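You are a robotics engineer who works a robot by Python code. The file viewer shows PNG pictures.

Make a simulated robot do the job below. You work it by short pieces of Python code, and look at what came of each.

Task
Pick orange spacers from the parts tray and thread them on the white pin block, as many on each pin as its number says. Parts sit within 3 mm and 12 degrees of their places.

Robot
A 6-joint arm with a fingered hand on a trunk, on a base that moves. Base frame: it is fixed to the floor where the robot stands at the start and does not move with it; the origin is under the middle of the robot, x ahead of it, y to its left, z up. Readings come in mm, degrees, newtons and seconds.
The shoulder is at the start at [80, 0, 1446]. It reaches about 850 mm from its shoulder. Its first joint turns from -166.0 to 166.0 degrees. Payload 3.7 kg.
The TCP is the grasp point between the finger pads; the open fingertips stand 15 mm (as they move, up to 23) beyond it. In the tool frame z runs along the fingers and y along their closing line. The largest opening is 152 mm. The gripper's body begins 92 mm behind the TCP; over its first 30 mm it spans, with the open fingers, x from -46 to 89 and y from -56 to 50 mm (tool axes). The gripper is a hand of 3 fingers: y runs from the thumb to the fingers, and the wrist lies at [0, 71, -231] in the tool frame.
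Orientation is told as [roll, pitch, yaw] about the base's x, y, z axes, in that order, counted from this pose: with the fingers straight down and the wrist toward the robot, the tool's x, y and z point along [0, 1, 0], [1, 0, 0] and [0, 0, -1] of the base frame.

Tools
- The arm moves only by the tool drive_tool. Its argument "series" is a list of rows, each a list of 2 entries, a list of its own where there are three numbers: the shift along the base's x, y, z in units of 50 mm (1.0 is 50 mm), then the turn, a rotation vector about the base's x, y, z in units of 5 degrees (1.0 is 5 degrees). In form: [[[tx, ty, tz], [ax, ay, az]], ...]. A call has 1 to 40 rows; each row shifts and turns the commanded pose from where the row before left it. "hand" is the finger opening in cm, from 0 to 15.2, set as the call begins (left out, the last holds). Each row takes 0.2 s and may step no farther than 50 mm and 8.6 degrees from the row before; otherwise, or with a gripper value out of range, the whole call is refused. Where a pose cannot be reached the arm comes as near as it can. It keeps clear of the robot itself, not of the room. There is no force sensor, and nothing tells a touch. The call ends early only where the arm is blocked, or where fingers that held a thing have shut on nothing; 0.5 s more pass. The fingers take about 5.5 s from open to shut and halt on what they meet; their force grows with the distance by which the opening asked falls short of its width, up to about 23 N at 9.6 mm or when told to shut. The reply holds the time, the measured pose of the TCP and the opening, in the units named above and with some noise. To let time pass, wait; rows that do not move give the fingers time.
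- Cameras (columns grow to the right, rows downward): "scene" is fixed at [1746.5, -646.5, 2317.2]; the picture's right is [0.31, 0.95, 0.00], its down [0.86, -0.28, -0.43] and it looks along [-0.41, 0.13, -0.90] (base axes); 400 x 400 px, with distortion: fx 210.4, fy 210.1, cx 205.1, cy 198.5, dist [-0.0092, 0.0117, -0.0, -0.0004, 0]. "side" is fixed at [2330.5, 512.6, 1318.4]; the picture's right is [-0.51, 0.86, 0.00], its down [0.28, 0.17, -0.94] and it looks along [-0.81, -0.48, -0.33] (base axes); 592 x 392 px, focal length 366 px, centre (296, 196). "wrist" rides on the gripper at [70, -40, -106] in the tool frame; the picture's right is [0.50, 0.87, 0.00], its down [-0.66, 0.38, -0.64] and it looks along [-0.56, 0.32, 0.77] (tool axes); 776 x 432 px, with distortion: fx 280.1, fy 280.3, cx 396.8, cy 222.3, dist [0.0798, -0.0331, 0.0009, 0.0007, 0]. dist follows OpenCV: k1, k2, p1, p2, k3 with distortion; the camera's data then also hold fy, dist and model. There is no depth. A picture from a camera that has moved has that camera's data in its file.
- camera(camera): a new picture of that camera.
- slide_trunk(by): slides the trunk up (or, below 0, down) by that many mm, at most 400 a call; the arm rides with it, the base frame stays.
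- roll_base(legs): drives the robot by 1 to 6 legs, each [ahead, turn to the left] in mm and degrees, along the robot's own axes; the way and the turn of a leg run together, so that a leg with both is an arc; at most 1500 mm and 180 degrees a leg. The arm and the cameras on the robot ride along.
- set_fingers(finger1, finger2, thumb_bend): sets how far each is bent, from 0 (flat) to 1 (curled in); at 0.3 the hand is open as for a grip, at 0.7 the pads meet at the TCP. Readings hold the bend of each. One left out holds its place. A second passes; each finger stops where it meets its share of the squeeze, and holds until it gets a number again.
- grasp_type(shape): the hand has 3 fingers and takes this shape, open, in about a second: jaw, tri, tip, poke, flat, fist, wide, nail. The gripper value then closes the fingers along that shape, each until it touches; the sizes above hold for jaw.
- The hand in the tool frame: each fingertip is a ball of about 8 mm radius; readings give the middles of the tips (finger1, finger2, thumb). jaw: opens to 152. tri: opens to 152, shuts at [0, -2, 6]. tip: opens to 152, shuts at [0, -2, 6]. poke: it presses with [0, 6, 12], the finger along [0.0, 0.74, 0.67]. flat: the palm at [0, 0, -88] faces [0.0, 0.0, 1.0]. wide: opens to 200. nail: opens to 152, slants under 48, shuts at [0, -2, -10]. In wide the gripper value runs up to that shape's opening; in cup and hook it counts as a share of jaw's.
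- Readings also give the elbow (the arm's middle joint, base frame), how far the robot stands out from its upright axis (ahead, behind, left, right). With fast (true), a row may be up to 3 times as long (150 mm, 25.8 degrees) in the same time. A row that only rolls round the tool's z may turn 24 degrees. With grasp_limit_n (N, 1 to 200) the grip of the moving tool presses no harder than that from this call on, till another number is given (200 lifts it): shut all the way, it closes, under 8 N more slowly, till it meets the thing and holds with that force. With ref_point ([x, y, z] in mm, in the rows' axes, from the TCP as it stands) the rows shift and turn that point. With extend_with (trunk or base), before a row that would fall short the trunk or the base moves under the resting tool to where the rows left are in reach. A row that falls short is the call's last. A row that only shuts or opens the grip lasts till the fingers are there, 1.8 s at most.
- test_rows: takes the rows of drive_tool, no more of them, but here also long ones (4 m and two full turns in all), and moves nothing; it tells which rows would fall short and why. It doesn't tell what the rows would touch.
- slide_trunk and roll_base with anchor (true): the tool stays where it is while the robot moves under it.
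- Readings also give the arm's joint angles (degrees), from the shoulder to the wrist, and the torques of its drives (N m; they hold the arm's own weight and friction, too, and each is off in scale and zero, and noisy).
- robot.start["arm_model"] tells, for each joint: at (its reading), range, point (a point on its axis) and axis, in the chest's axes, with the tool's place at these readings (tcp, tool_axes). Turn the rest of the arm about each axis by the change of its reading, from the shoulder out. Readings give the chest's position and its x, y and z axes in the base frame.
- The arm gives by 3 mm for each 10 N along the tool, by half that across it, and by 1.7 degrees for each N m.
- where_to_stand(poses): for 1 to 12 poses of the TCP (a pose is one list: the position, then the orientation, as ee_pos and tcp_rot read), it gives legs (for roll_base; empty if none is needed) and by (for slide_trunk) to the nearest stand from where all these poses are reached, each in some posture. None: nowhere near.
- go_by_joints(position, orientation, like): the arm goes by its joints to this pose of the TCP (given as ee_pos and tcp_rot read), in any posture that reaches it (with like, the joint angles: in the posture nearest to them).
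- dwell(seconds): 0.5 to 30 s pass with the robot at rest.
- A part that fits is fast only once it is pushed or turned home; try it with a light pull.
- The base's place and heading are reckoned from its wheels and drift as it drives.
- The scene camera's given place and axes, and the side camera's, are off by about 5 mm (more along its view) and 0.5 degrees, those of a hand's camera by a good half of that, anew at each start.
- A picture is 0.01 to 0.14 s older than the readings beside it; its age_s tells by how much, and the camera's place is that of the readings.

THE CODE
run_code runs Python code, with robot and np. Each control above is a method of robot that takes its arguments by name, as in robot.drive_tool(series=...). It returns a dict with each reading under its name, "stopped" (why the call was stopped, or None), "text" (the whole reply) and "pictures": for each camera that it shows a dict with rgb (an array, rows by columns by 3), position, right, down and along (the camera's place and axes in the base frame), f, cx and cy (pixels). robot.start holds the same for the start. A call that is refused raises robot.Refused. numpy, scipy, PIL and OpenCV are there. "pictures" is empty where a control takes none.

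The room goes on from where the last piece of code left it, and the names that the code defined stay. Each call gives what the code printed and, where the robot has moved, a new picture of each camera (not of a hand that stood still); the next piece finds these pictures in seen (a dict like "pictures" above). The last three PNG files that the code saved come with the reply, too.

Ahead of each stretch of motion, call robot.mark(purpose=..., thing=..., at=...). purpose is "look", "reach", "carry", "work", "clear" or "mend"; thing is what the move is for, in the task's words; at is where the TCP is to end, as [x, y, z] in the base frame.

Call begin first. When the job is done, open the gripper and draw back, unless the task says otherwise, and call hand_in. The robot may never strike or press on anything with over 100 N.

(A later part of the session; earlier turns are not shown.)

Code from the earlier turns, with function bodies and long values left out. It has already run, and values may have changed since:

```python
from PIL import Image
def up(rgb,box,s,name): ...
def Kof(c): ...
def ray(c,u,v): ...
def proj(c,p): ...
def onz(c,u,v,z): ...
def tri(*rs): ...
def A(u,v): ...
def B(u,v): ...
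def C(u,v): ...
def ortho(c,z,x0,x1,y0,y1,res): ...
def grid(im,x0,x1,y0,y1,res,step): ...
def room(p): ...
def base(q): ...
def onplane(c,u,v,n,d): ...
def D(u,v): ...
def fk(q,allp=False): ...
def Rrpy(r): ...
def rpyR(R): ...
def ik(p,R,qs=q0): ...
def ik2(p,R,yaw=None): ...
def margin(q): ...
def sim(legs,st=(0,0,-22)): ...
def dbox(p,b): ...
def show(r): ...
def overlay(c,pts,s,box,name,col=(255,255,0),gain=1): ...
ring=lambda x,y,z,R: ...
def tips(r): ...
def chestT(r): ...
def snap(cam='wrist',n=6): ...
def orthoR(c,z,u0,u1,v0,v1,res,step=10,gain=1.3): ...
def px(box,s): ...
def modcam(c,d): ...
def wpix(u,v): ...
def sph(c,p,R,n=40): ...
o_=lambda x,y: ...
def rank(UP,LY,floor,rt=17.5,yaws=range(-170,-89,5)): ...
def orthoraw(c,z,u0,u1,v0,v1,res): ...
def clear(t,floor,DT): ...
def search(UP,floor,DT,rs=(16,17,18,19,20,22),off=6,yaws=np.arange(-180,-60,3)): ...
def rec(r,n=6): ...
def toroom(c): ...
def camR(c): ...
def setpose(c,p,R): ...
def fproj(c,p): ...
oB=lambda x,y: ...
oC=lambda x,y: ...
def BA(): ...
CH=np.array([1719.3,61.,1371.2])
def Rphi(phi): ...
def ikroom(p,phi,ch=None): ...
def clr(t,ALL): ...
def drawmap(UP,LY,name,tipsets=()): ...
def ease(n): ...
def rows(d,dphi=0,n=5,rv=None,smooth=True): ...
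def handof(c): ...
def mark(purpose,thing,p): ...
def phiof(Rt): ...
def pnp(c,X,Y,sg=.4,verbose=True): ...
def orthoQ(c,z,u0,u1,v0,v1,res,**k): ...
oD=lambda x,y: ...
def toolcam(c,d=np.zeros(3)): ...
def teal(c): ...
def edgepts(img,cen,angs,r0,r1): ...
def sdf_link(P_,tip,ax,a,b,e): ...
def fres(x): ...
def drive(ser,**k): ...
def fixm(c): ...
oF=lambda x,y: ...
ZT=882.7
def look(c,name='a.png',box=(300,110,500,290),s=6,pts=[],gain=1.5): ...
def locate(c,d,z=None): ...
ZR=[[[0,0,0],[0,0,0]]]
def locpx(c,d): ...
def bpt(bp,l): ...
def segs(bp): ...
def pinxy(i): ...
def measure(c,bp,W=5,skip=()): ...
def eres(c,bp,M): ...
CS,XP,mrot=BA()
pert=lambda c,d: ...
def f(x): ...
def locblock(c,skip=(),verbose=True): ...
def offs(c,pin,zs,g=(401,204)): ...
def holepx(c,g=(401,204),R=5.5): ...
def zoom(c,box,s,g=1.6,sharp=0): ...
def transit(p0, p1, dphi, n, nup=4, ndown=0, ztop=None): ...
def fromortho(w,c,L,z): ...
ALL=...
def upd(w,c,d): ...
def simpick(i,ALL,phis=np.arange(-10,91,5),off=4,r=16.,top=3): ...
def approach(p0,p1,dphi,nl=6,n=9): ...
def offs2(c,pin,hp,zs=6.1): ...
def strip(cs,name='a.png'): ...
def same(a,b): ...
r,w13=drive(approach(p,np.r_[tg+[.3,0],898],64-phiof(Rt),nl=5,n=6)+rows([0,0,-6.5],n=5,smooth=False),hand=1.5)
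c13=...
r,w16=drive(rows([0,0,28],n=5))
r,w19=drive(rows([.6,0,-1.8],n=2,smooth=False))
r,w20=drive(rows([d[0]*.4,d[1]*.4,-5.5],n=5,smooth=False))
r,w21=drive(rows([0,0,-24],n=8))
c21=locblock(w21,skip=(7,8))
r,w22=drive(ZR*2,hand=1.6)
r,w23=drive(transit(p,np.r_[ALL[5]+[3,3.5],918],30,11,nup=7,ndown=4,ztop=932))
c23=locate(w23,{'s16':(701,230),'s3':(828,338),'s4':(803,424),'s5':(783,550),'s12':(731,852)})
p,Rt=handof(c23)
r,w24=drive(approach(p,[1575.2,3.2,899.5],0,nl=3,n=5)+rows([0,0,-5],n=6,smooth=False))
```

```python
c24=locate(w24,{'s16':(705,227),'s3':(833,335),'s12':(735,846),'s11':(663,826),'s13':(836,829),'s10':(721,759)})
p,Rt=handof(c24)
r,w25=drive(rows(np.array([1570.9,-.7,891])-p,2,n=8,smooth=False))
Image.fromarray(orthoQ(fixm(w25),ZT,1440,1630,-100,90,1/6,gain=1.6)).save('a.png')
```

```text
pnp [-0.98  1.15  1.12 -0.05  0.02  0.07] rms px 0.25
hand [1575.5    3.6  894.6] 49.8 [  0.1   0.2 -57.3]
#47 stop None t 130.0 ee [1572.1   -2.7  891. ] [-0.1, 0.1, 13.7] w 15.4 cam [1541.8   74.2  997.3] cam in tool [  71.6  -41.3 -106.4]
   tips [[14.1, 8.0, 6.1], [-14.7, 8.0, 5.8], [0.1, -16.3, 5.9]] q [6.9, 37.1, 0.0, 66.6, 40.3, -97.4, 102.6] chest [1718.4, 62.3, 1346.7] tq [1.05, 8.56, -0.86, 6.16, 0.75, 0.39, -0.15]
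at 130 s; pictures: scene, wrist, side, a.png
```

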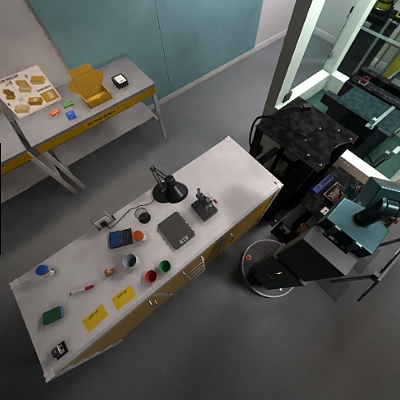

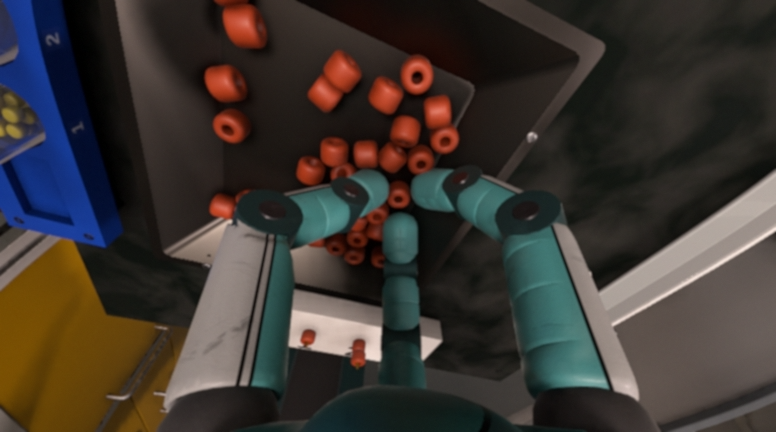

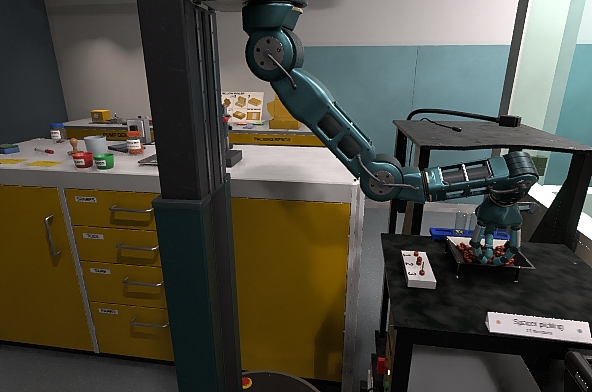

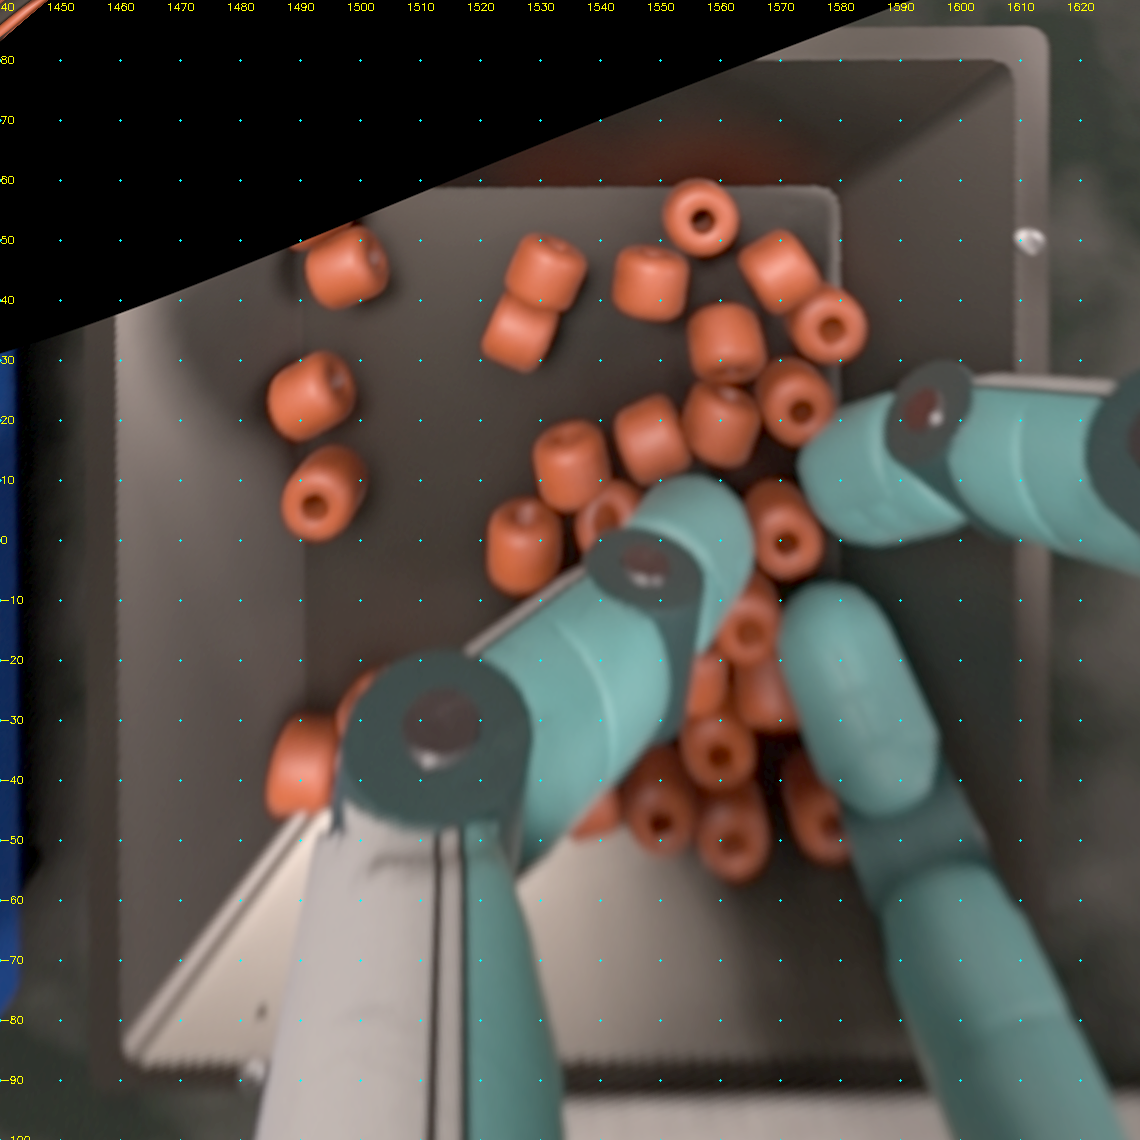

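```python
c25=locate(w25,{'s16':(702,220),'s3':(831,328),'s12':(734,843),'s11':(660,822),'s10':(719,755)})
p,Rt=handof(c25);tg=fromortho(w25,c25,[(786,542)],882.9)[0];print(tg)
d=np.r_[tg-(Rt@np.array([-.3,.6,0]))[:2],888.2]-p;print(d)
r,w26=drive(rows(d,n=4,smooth=False));h26=holepx(w26,(400,203));print(h26)
assert np.linalg.norm(h26-[400,203.3])<3
r,w27=drive(ZR*3,hand=0,grasp_limit_n=4);print(holepx(w27,(400,203)))
mark('carry','fifth orange spacer to pin 3',[1645,-167,922])
r,w28=drive(rows([0,0,28],n=5));print(holepx(w28,(400,203)))
strip([w26,w27,w28,w16])
Image.fromarray(orthoQ(fixm(w28),ZT,1440,1630,-100,90,1/6,gain=1.6)).save('b.png')
```

```text
pnp [-0.48 -0.19  0.5  -0.04  0.01  0.04] rms px 0.2
hand [1571.6   -1.   891.9] 51.8 [  0.1   0.2 -57.3]
[1570.7   -0.6]
[-1.4  0.7 -3.7]
#48 stop None t 131.1 ee [1568.8   -1.6  889.5] [0.0, 0.1, 13.6] w 15.8 cam [1539.8   73.5  995.5] cam in tool [  70.1  -39.9 -105.9]
   tips [[12.3, 8.1, 6.5], [-14.7, 8.0, 5.8], [0.1, -16.3, 5.9]] q [6.6, 37.2, 0.0, 65.8, 40.2, -96.6, 102.4] chest [1720.2, 60.8, 1346.3] tq [0.85, 8.2, -0.92, 4.98, 0.67, 0.44, -0.16]
[401.5 203.7]
#49 stop None t 132.6 ee [1567.9   -0.5  888.7] [0.0, 0.2, 13.7] w 9.1 cam [1538.9   75.3  996.1] cam in tool [  70.8  -40.  -107.3]
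   tips [[11.1, 6.3, 6.1], [-10.8, 6.2, 6.1], [-0.4, -12.1, 6.2]] q [6.6, 37.2, 0.0, 65.8, 40.3, -96.6, 102.3] chest [1719.8, 61.3, 1346.2] tq [1.49, 7.66, -0.99, 5.11, 0.54, 0.3, -0.16]
[400.9 203.5]
#50 stop None t 134.0 ee [1568.8   -1.5  915.5] [-0.1, 0.1, 13.6] w 9.1 cam [1538.9   73.9 1022. ] cam in tool [  70.   -40.7 -106.6]
   tips [[11.1, 6.3, 6.1], [-10.8, 6.2, 6.1], [-0.4, -12.1, 6.2]] q [6.7, 37.9, 0.0, 70.4, 40.8, -100.7, 105.9] chest [1718.9, 61.7, 1344.5] tq [1.29, 9.08, -0.92, 5.81, 0.74, 0.32, -0.12]
[400.9 203.2]
at 134 s; pictures: scene, wrist, side, a.png, b.png
```

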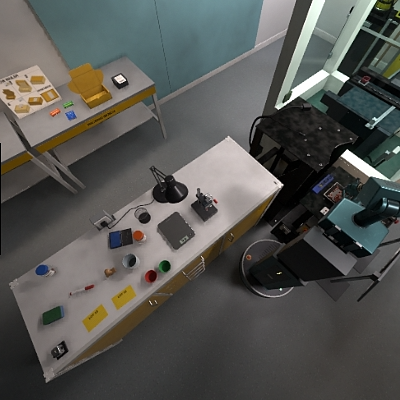

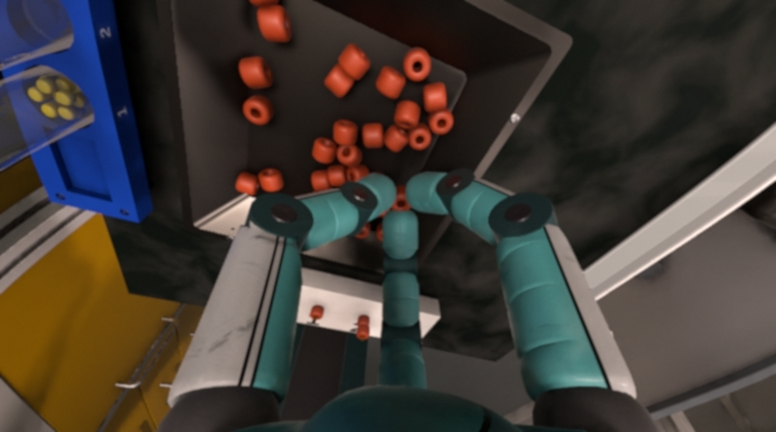

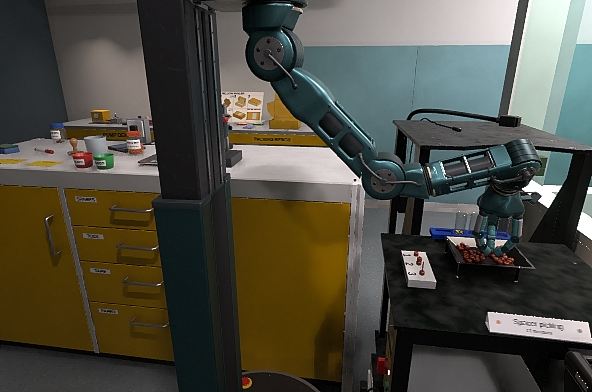

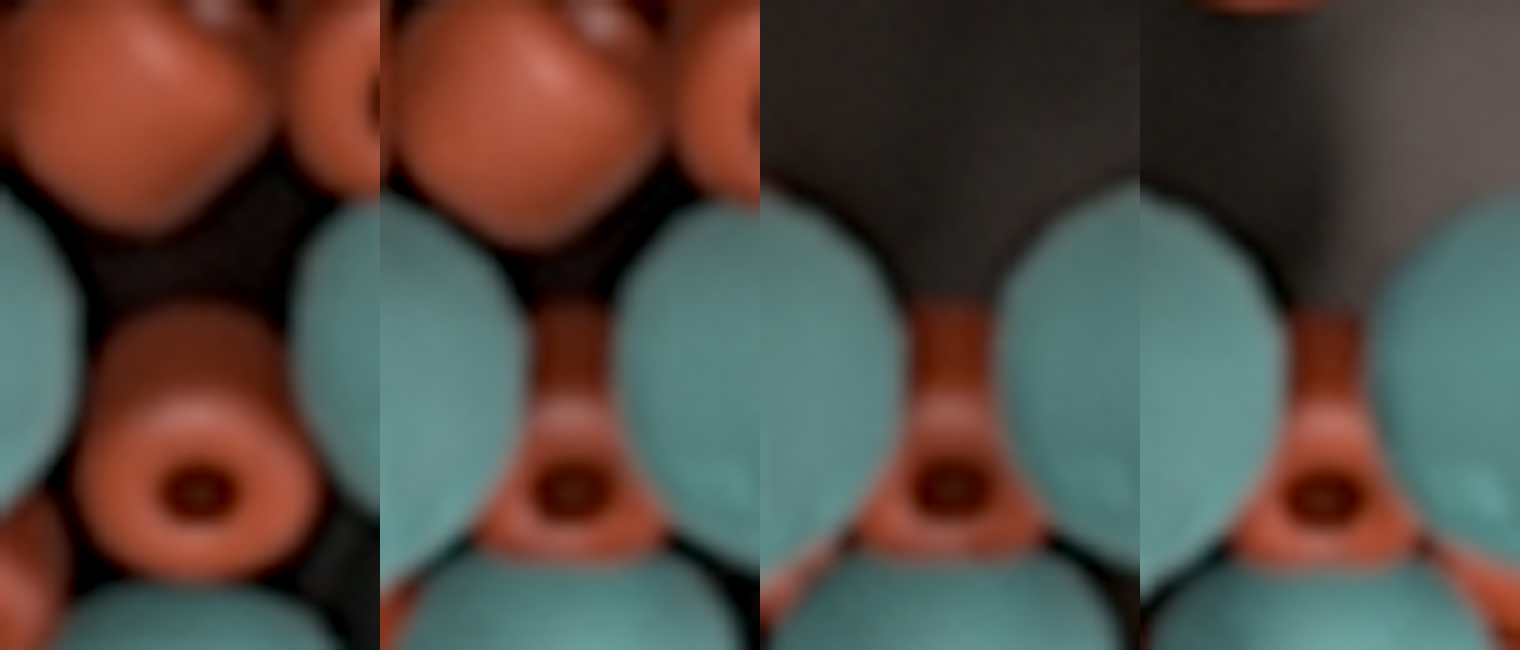

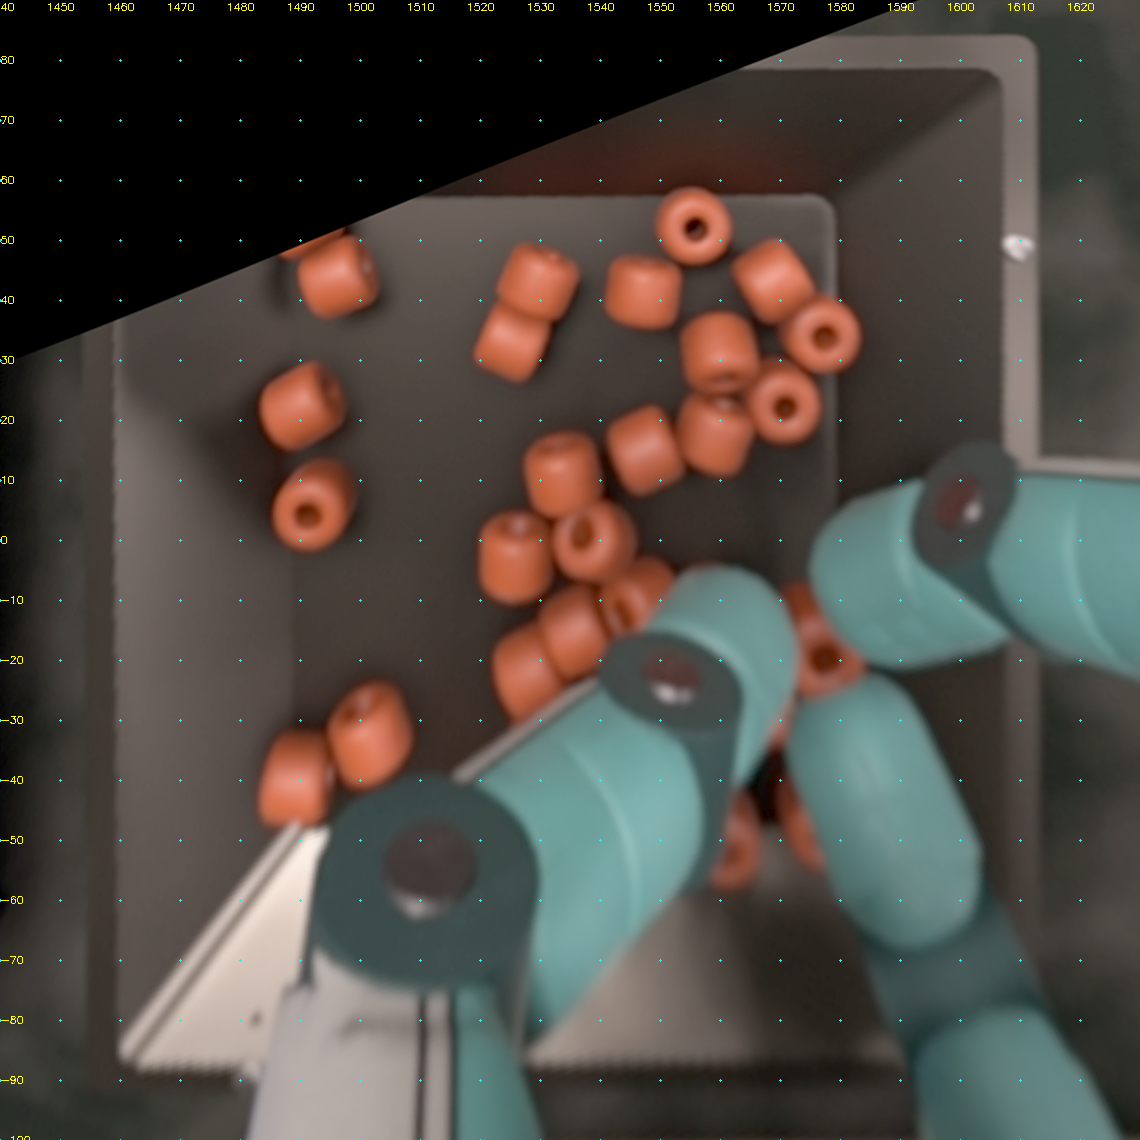

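```python
HP=(400.5,203.3);ZS=6.3
c28=locate(w28,{'s16':(694,228),'s3':(824,336)})
p,Rt=handof(c28)
r,w29=drive(transit(p,[1644,-167.4,930],20-phiof(Rt),12,nup=4))
c29=locblock(w29,skip=(7,8,9));d=offs2(c29,2,HP,ZS)
assert np.abs(d[:2]).max()<4
r,w30=drive(rows(d*[.6,.7,1]+[0,0,2.5],n=4))
c30=locblock(w30,skip=(7,8,9));d=offs2(c30,2,HP,ZS)
strip([w28,w29,w30,w19])
```

```text
pnp [ 0.79  0.88 -0.07  0.01 -0.01 -0.01] rms px 0.11
hand [1569.8   -0.4  916.1] 51.8 [  0.    0.1 -57.3]
#51 stop None t 137.0 ee [1643.6 -168.6  928.8] [0.0, 0.0, -18.0] w 9.1 cam [1656.3  -88.8 1035.4] cam in tool [  69.3  -41.5 -106.6]
   tips [[11.1, 6.3, 6.1], [-10.8, 6.2, 6.1], [-0.4, -12.1, 6.2]] q [19.8, 8.5, 0.0, 122.8, 38.4, -108.1, 133.7] chest [1719.1, 61.6, 1344.5] tq [1.44, 3.71, -0.87, 5.54, 0.54, 0.6, -0.12]
fit [ 2.45 -0.06 -0.45 -0.02 -0.03 -0.05] 123 [-0.04  0.07 -2.08  0.01 -0.04 -0.42  0.66   nan   nan   nan]
hand [1644.8  -168.58  929.08] 20.0 [0.12 0.1 ]
hole now [399.33 203.38] pin tip - spacer bottom [ -0.1    1.05 -10.06]
#52 stop None t 138.1 ee [1642.9 -166.3  922.3] [-0.1, 0.0, -18.0] w 9.1 cam [1657.7  -87.8 1026.8] cam in tool [  69.4  -39.1 -104.6]
   tips [[11.1, 6.3, 6.1], [-10.8, 6.2, 6.1], [-0.4, -12.1, 6.2]] q [19.6, 8.1, 0.0, 121.5, 37.9, -106.8, 132.6] chest [1718.9, 61.7, 1344.5] tq [1.51, 3.52, -0.93, 5.41, 0.61, 0.6, -0.17]
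fit [ 0.35  1.12  0.73 -0.01 -0.   -0.09] 120 [-0.02  0.07   nan  0.01 -0.03 -0.37  0.59   nan   nan   nan]
hand [1644.47 -166.58  921.77] 20.1 [ 0.25 -0.01]
hole now [399.35 203.39] pin tip - spacer bottom [ 0.19 -0.93 -2.75]
at 138 s; pictures: scene, wrist, side, a.png
```

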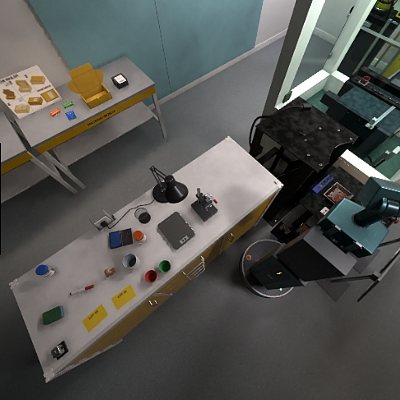

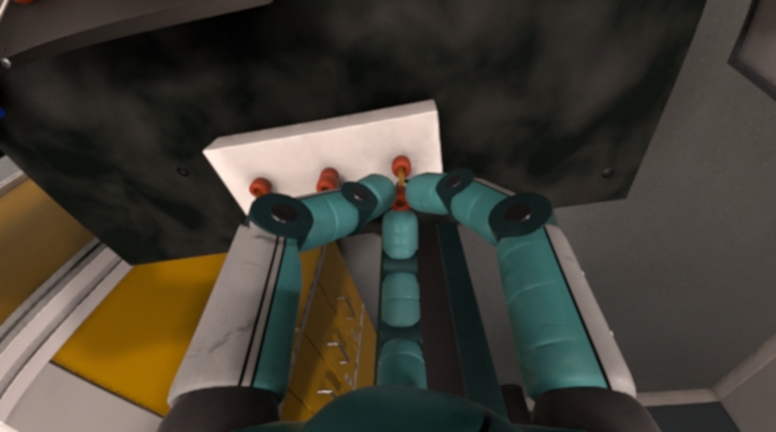

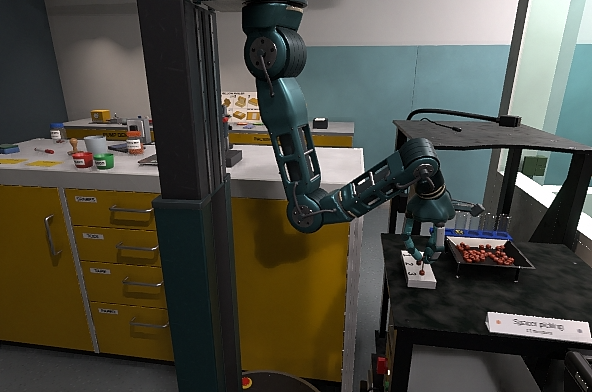

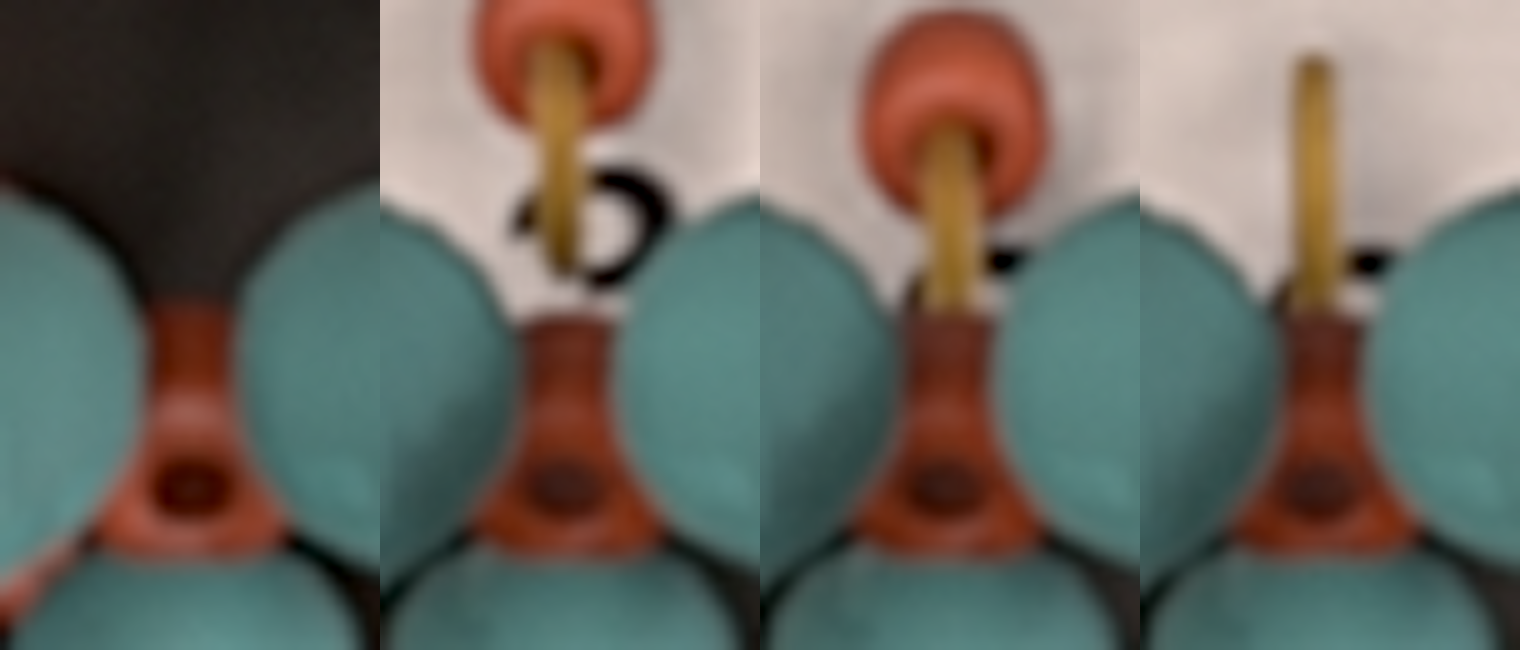

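```python
mark('work','thread the fifth orange spacer on pin 3',[1644.8,-167,899])
r,w31=drive(rows([.25,-.45,-1.5],n=2,smooth=False)+rows([0,0,-5.5],n=5,smooth=False))
c31=locblock(w31,skip=(7,8,9));d=offs2(c31,2,HP,ZS);print(same(w30,w31))
if same(w30,w31)<.04:
    r,w32=drive(rows([0,0,899-handof(c31)[0][2]],n=6));c32=locblock(w32,skip=(7,8,9))
    mark('clear','fifth orange spacer on pin 3',[1645,-167,932])
    r,w33=drive(ZR*2,hand=1.6)
    strip([w30,w31,w32,w33])
else: strip([w30,w31])
```

```text
#53 stop None t 139.8 ee [1643.6 -168.7  914.2] [-0.1, 0.0, -18.0] w 9.1 cam [1658.   -88.2 1020.5] cam in tool [  70.7  -40.7 -106.4]
   tips [[11.1, 6.3, 6.1], [-10.8, 6.2, 6.1], [-0.4, -12.1, 6.2]] q [19.8, 7.3, 0.0, 120.7, 37.7, -105.6, 131.5] chest [1718.9, 61.8, 1344.5] tq [1.24, 3.42, -0.85, 5.95, 0.58, 0.54, -0.16]
fit [ 0.6   0.55 -0.13 -0.03 -0.01 -0.14] 124 [-0.02  0.07   nan  0.07 -0.05 -0.35  0.53   nan   nan   nan]
hand [1644.95 -167.48  914.55] 20.0 [0.27 0.04]
hole now [399.53 203.41] pin tip - spacer bottom [-0.3  -0.03  4.47]
0.01178292091935873
#54 stop None t 141.2 ee [1642.9 -169.4  899.4] [-0.1, 0.0, -17.9] w 9.1 cam [1657.3  -88.7 1005.6] cam in tool [  71.   -40.6 -106.3]
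   tips [[11.1, 6.3, 6.1], [-10.8, 6.2, 6.1], [-0.4, -12.1, 6.2]] q [19.7, 6.1, 0.0, 118.7, 37.2, -103.0, 129.5] chest [1718.9, 61.8, 1344.5] tq [1.12, 3.15, -0.91, 5.73, 0.6, 0.54, -0.15]
fit [ 0.46  1.33  0.21 -0.01 -0.31 -0.05] 133 [ 0.    0.03  0.1   0.07 -0.08 -0.44  0.52   nan   nan   nan]
hand [1644.73 -167.28  899.98] 20.1 [0.48 0.01]
#55 stop None t 142.4 ee [1642.9 -169.3  899.6] [-0.1, 0.0, -17.9] w 15.0 cam [1657.3  -88.7 1005.8] cam in tool [  70.9  -40.6 -106.3]
   tips [[12.8, 8.3, 5.6], [-14.6, 7.5, 6.6], [0.0, -15.7, 5.8]] q [19.7, 6.0, 0.0, 118.7, 37.2, -103.0, 129.5] chest [1718.9, 61.8, 1344.5] tq [1.14, 3.52, -0.81, 5.82, 0.65, 0.5, -0.14]
at 142 s; pictures: scene, wrist, side, a.png
```

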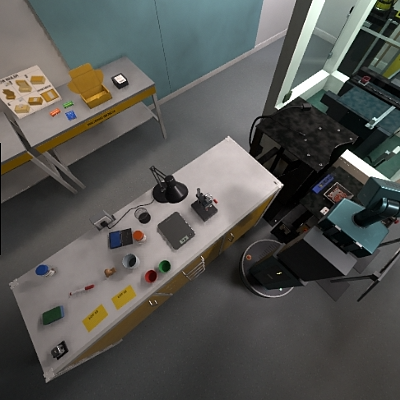

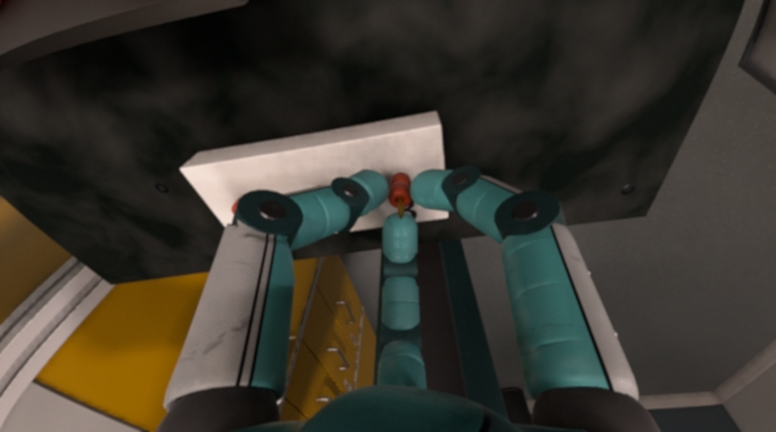

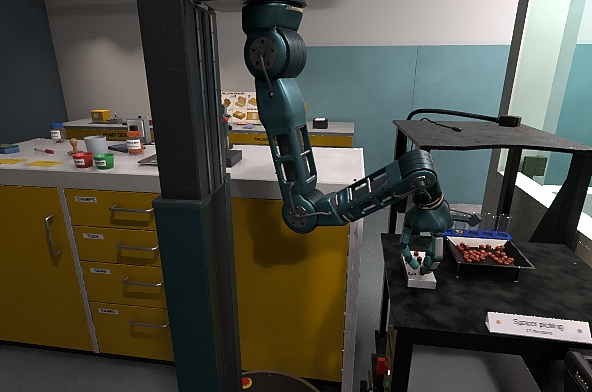

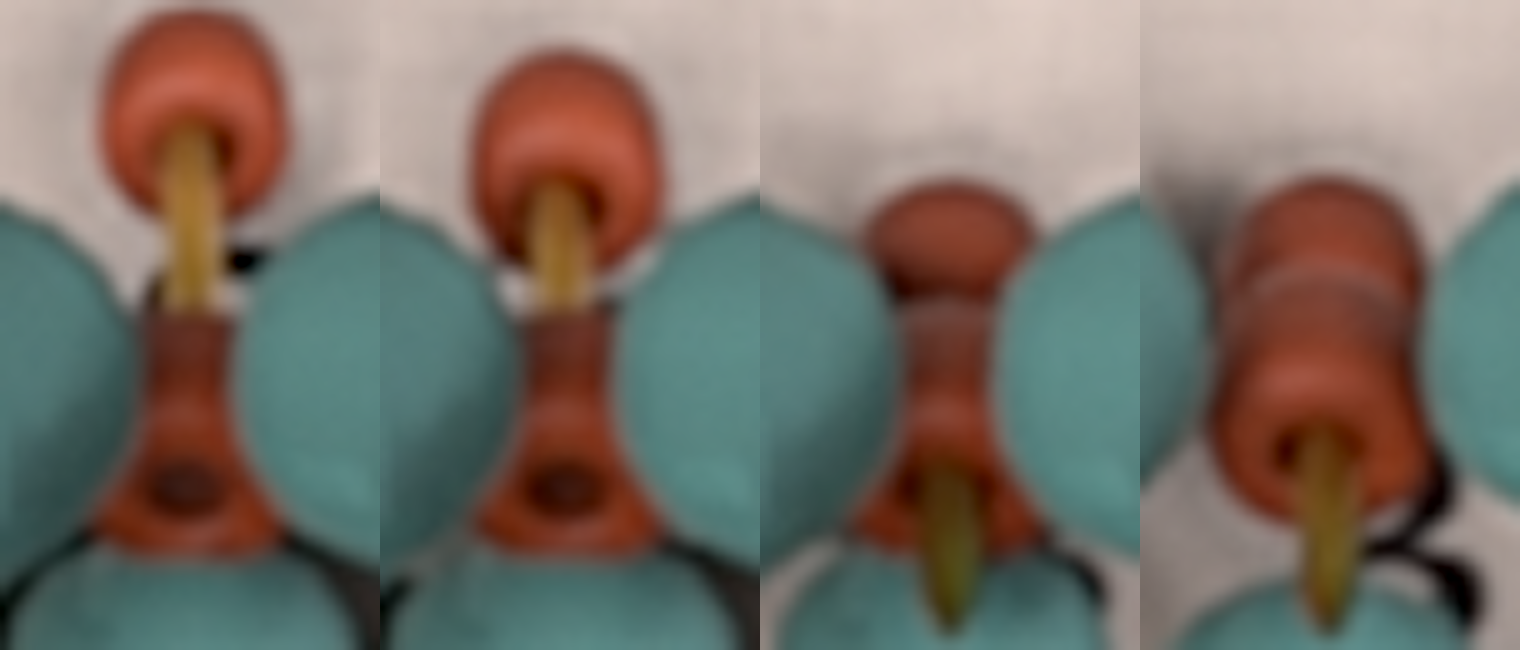

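```python
Image.fromarray(orthoQ(fixm(w27),ZT,1440,1630,-100,90,1/6,gain=1.8)).save('a.png')
Image.fromarray(orthoQ(fixm(w26),ZT,1440,1630,-100,90,1/6,gain=1.8)).save('b.png')
upd(w28,c28,{4:(785,407),25:(715,433),24:(645,450),26:(562,472),27:(515,556),28:(594,541),29:(638,598),36:(577,632),35:(530,672),22:(719,350)})
```

```text
4 [1571.8   23.4] [-2.3  2.8] | 25 [1560.8   17.4] [-0.3  0.4] | 24 [1548.8   14.6] [-0.7  0.1] | 26 [1534.6   10.9] [-5.3  3.2] | 27 [1526.5   -3.4] [-12.7   0.3] | 28 [1540.    -0.9] [-11.5  -1.3] | 29 [1547.5  -10.7] [-9.1  2.6] | 36 [1537.   -16.5] [-1.9  0.8] | 35 [1529.   -23.2] [-1.8 -0.5] | 22 [1561.5   31.6] [-0.5  0.2] |
at 142 s; pictures: a.png, b.png
```

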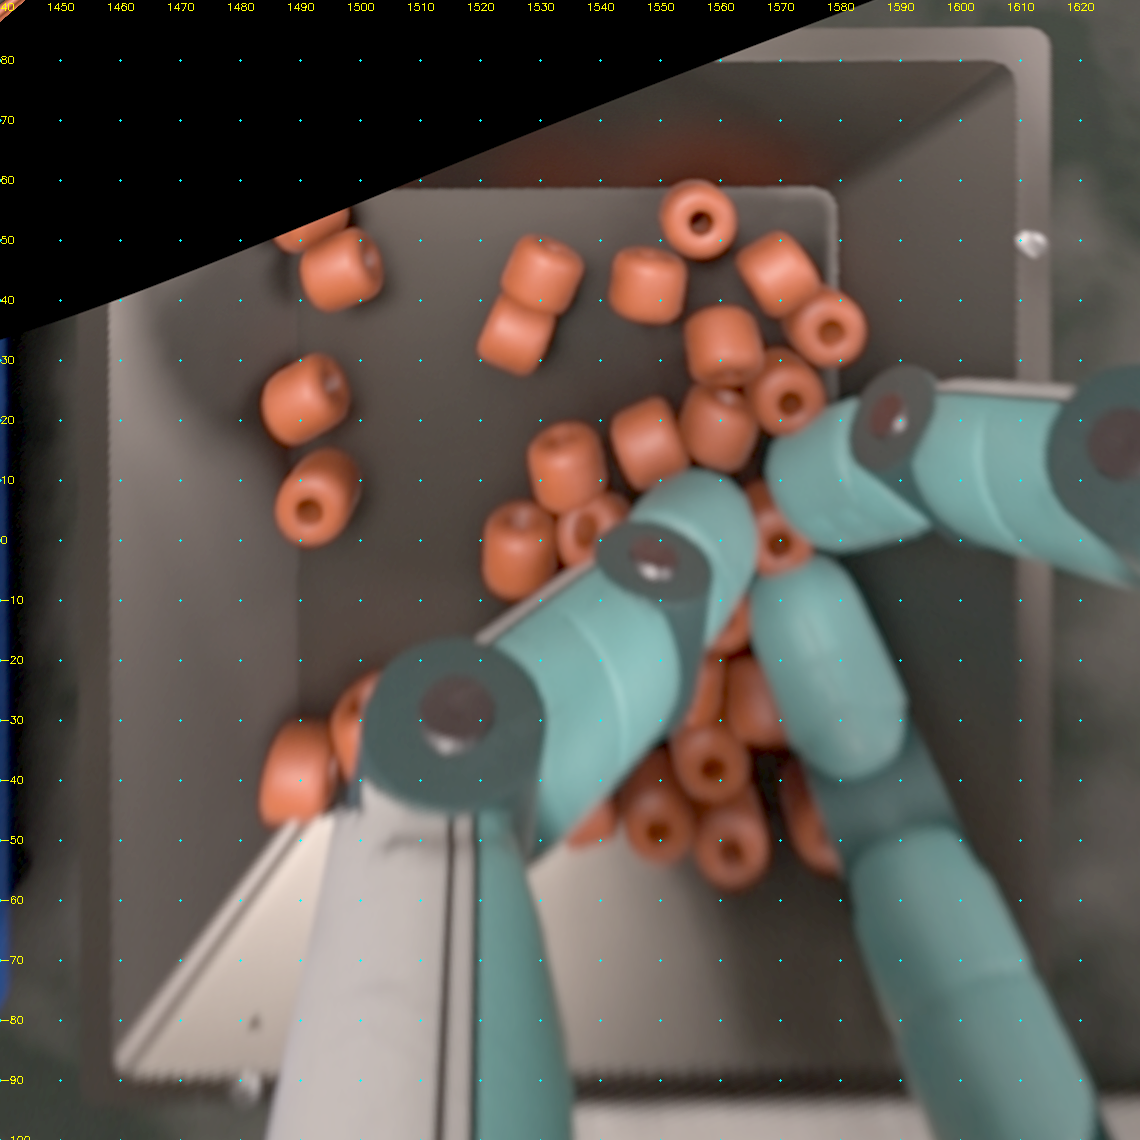

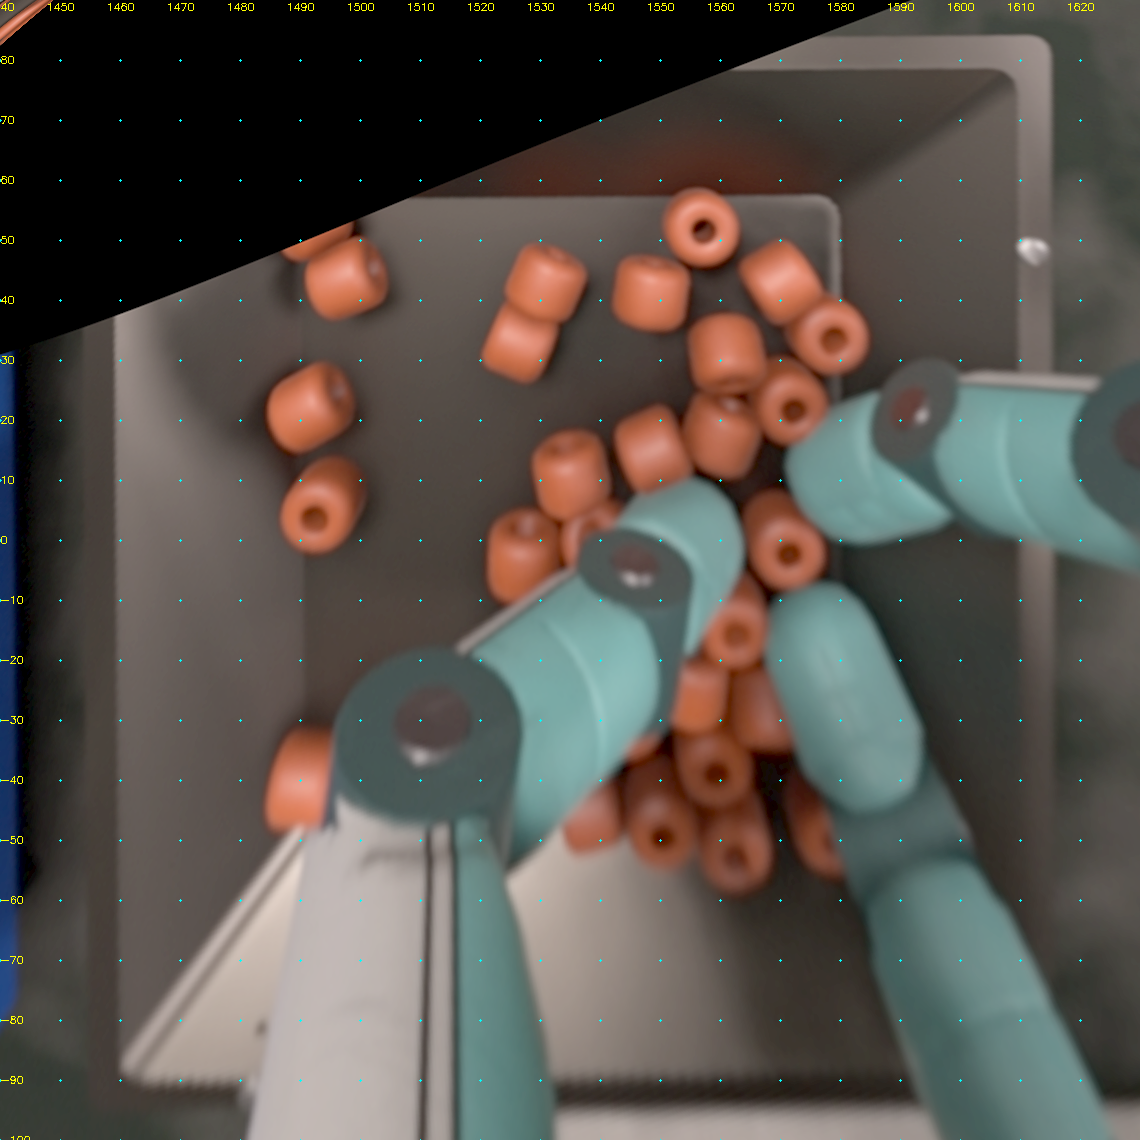

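```python
ALL[5]=(9000,400);ALL[6]=(1560.5,-14.5);ALL[30]=(1555.5,-26.5);ALL[31]=(1568.5,-29.5);ALL[10]=(1558.8,-37.8)
simpick(6,ALL,top=4,off=4,phis=np.arange(-10,101,5))
mark('reach','sixth orange spacer in the parts tray',np.r_[ALL[6],889])
p=handof(c32)[0]
r,w34=drive(transit(p,[1561,-15,915],65,12,nup=5,ndown=6,ztop=930))
Image.fromarray(orthoQ(fixm(w34),ZT,1440,1630,-100,90,1/6,gain=1.6)).save('a.png')
```

```text
6 [1560.5  -14.5] start [ 2.  2. 90.] cost 49 angle 41 disp 34 max 8.2 wall 10.8 target moves [0. 0.]
6 [1560.5  -14.5] start [-1.  3. 90.] cost 49 angle 41 disp 33 max 8.3 wall 10.8 target moves [0. 0.]
6 [1560.5  -14.5] start [ 0.  3. 90.] cost 50 angle 40 disp 34 max 8.3 wall 10.8 target moves [0. 0.]
6 [1560.5  -14.5] start [ 2.  1. 85.] cost 50 angle 41 disp 35 max 7.0 wall 11.5 target moves [0. 0.]
Traceback (most recent call last):
  File "code78", line 6, in <module>
    r,w34=drive(transit(p,[1561,-15,915],65,12,nup=5,ndown=6,ztop=930))
          ~~~~~^^^^^^^^^^^^^^^^^^^^^^^^^^^^^^^^^^^^^^^^^^^^^^^^^^^^^^^^
  File "code33", line 5, in drive
    if 'would fall short' in t['text']: raise RuntimeError(t['text'])
                                        ^^^^^^^^^^^^^^^^^^^^^^^^^^^^^
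RuntimeError: would fall short: row 10, 11, 12, 13 (row 10: joint 5 at its end (1 is at the shoulder); short by 12.0 mm and 5.0 degrees; the last pose is in reach with the trunk moved by 50.0 mm; with extend_with the robot looks for a place from which the rows are in reach)
fingertips at the last pose, as now bent (base frame): [[1448.0, 584.0, 908.0], [1468.0, 566.0, 908.0], [1441.0, 558.0, 908.0]]
at 142 s; pictures: scene, wrist, side
```

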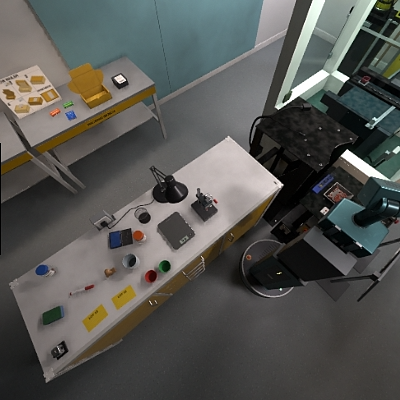

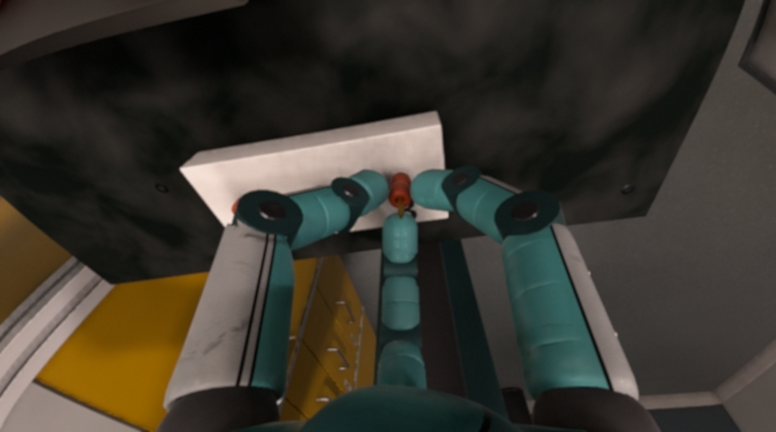

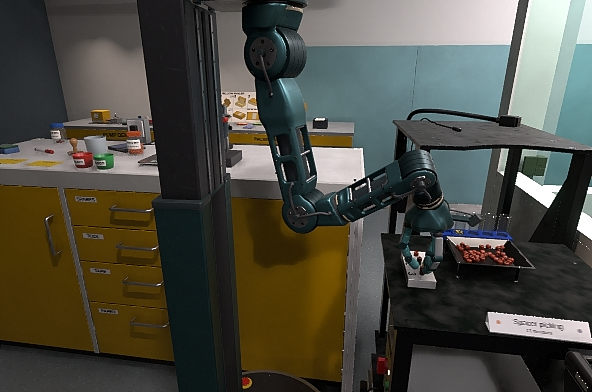

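```python
for cz in (1346,1376,1390):
    for p_,ph in [((1562,-13,889),87),((1562,-13,899),87),((1562,-13,918),80),((1645,-167,930),20),((1645,-167,905),20)]:
        q,e=ikroom(p_,ph,np.array([CH[0],CH[1],cz]));print(cz,p_,ph,q,round(e,1))
```

```text
1346 (1562, -13, 889) 87 [   5.    44.2    0.    52.1   37.8 -112.8   71.5] 0.0
1346 (1562, -13, 899) 87 [   5.    44.2    0.    54.3   38.4 -114.5   73. ] 0.0
1346 (1562, -13, 918) 80 [   5.4   42.6    0.    61.5   41.1 -114.8   82.5] 0.0
1346 (1645, -167, 930) 20 [  20.     9.     0.   122.2   38.3 -108.2  133.5] 0.0
1346 (1645, -167, 905) 20 [  20.     6.7    0.   119.    37.4 -103.8  129.9] 0.0
1376 (1562, -13, 889) 87 [   5.    44.9    0.    44.    36.2 -107.    66.8] 0.0
1376 (1562, -13, 899) 87 [   5.    44.5    0.    47.    36.7 -109.1   68.5] 0.0
1376 (1562, -13, 918) 80 [   5.4   42.2    0.    55.9   39.5 -110.1   78.2] 0.0
1376 (1645, -167, 930) 20 [  20.     6.3    0.   118.3   37.2 -102.9  129.3] 0.0
1376 (1645, -167, 905) 20 [ 20.    4.6   0.  114.6  36.6 -98.6 125.9] 0.0
1390 (1562, -13, 889) 87 [   5.    45.9    0.    39.1   35.6 -103.7   64.4] 0.0
1390 (1562, -13, 899) 87 [   5.    45.2    0.    42.7   36.  -106.1   66.2] 0.0
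1390 (1562, -13, 918) 80 [   5.4   42.2    0.    52.7   38.8 -107.7   76.1] 0.0
1390 (1645, -167, 930) 20 [  20.     5.3    0.   116.2   36.8 -100.5  127.4] 0.0
1390 (1645, -167, 905) 20 [ 20.    3.8   0.  112.3  36.3 -96.1 124.1] 0.0
at 142 s; pictures: none, as the robot has not moved
```

```python
r=robot.slide_trunk(by=30);w34=toroom(rec(r));c34=locblock(w34,skip=(7,8,9))
p=handof(c34)[0];assert p[2]>925
r,w35=drive(transit(p,[1562,-14,919],62,12,nup=2,ndown=6,ztop=p[2]))
Image.fromarray(orthoQ(fixm(w35),ZT,1440,1630,-100,90,1/6,gain=1.6)).save('a.png')
```

```text
#56 stop None t 143.4 ee [1643.  -168.2  928.6] [-0.1, 0.1, -18.0] w 15.4 cam [1658.2  -89.2 1035.1] cam in tool [  70.2  -39.3 -106.6]
   tips [[13.5, 7.6, 6.8], [-14.6, 7.5, 6.6], [0.0, -15.7, 5.8]] q [19.7, 6.0, 0.0, 118.5, 37.2, -102.8, 129.3] chest [1718.2, 62.3, 1377.4] tq [1.29, 3.89, -0.83, 6.11, 0.69, 0.44, -0.1]
fit [ 0.27  1.65 -0.18 -0.02 -0.04 -0.14] 122 [-0.02  0.05  0.22  0.05 -0.05 -0.44  0.53   nan   nan   nan]
hand [1644.86 -167.5   929.22] 20.0 [ 0.24 -0.04]
#57 stop None t 146.8 ee [1559.7  -13.6  918. ] [-0.1, 0.1, 44.3] w 15.4 cam [1496.2   36.  1024.7] cam in tool [  69.8  -40.1 -106.8]
   tips [[13.5, 7.6, 6.8], [-14.6, 7.5, 6.6], [0.0, -15.7, 5.8]] q [5.0, 42.5, 0.0, 55.4, 39.2, -111.3, 76.6] chest [1718.1, 62.2, 1377.3] tq [1.4, 9.69, -0.91, 5.66, 0.72, 0.13, -0.16]
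at 147 s; pictures: scene, wrist, side, a.png
```

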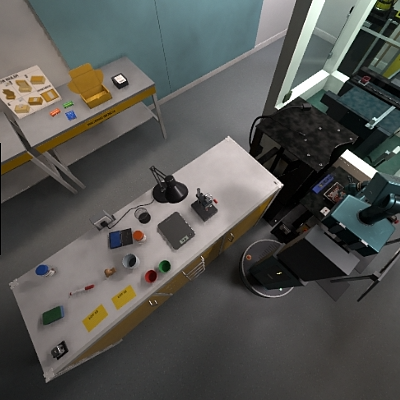

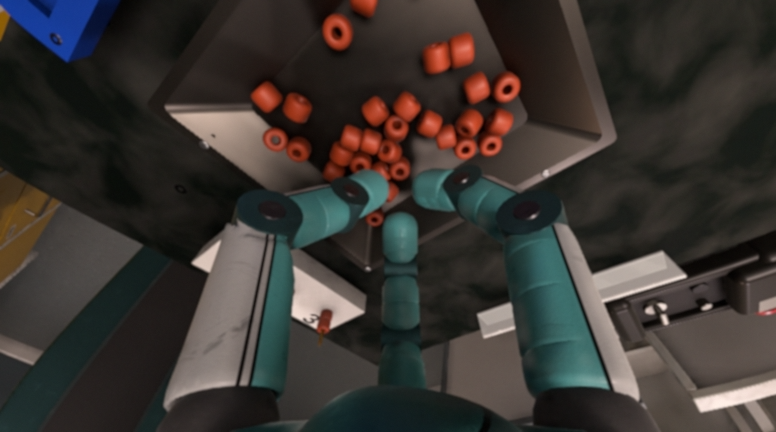

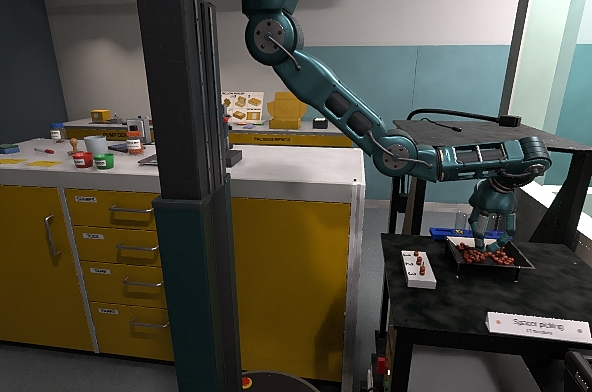

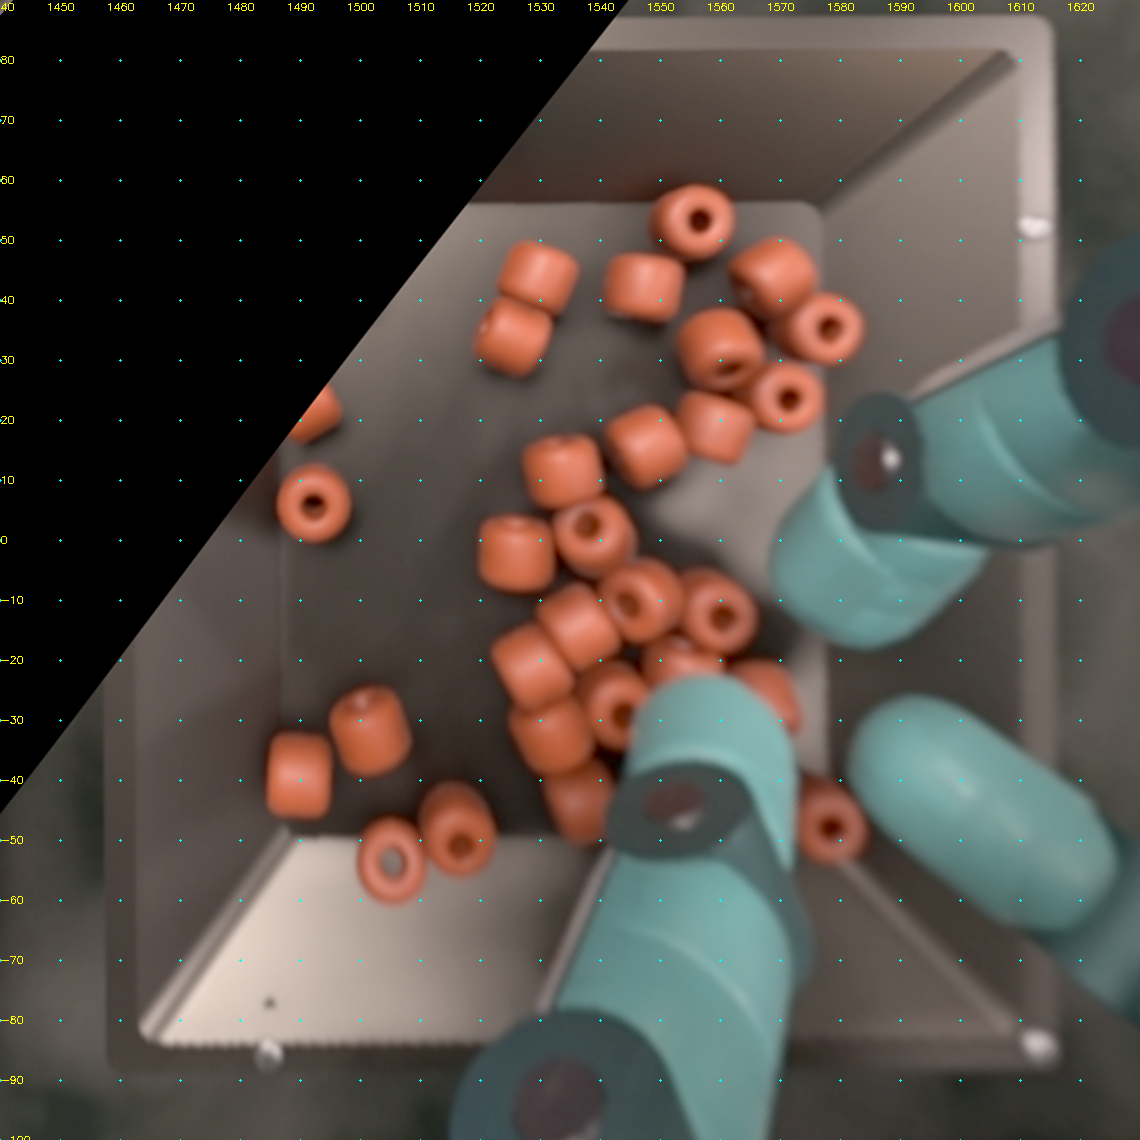

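```python
XP['s32']=np.array([1491.9,6.1,882.9]);XP['s4']=np.r_[ALL[4],882.9];XP['s14']=np.r_[ALL[14],882.9]
c35=locate(w35,{'s16':(701,220),'s3':(829,328),'s4':(789,399),'s13':(831,828),'s32':(313,504),'s14':(460,845),'screw':(1038,1046)})
p,Rt=handof(c35);tg=fromortho(w35,c35,[(723,617)],882.9)[0];print(tg)
r,w36=drive(approach(p,np.r_[tg+[.2,.1],900],88-phiof(Rt),nl=3,n=5)+rows([.9,.5,-5],n=8,smooth=False))
Image.fromarray(orthoQ(fixm(w36),ZT,1440,1630,-100,90,1/6,gain=1.6)).save('a.png')
```

```text
pnp [-0.22 -0.39  0.33  0.01  0.    0.05] rms px 0.25
hand [1560.4  -13.5  919.2] 82.5 [  0.    0.1 -57.3]
[1560.3  -13. ]
#58 stop None t 149.7 ee [1560.3  -12.5  895.7] [-0.2, 0.2, 49.4] w 15.7 cam [1493.7   30.3 1002. ] cam in tool [  68.3  -39.8 -106.4]
   tips [[13.5, 7.6, 6.8], [-14.6, 7.5, 6.6], [0.0, -15.7, 5.8]] q [4.9, 44.8, 0.0, 45.7, 36.6, -108.7, 67.6] chest [1718.2, 62.0, 1377.3] tq [1.2, 9.4, -0.87, 5.21, 0.56, 0.11, -0.14]
at 150 s; pictures: scene, wrist, side, a.png
```

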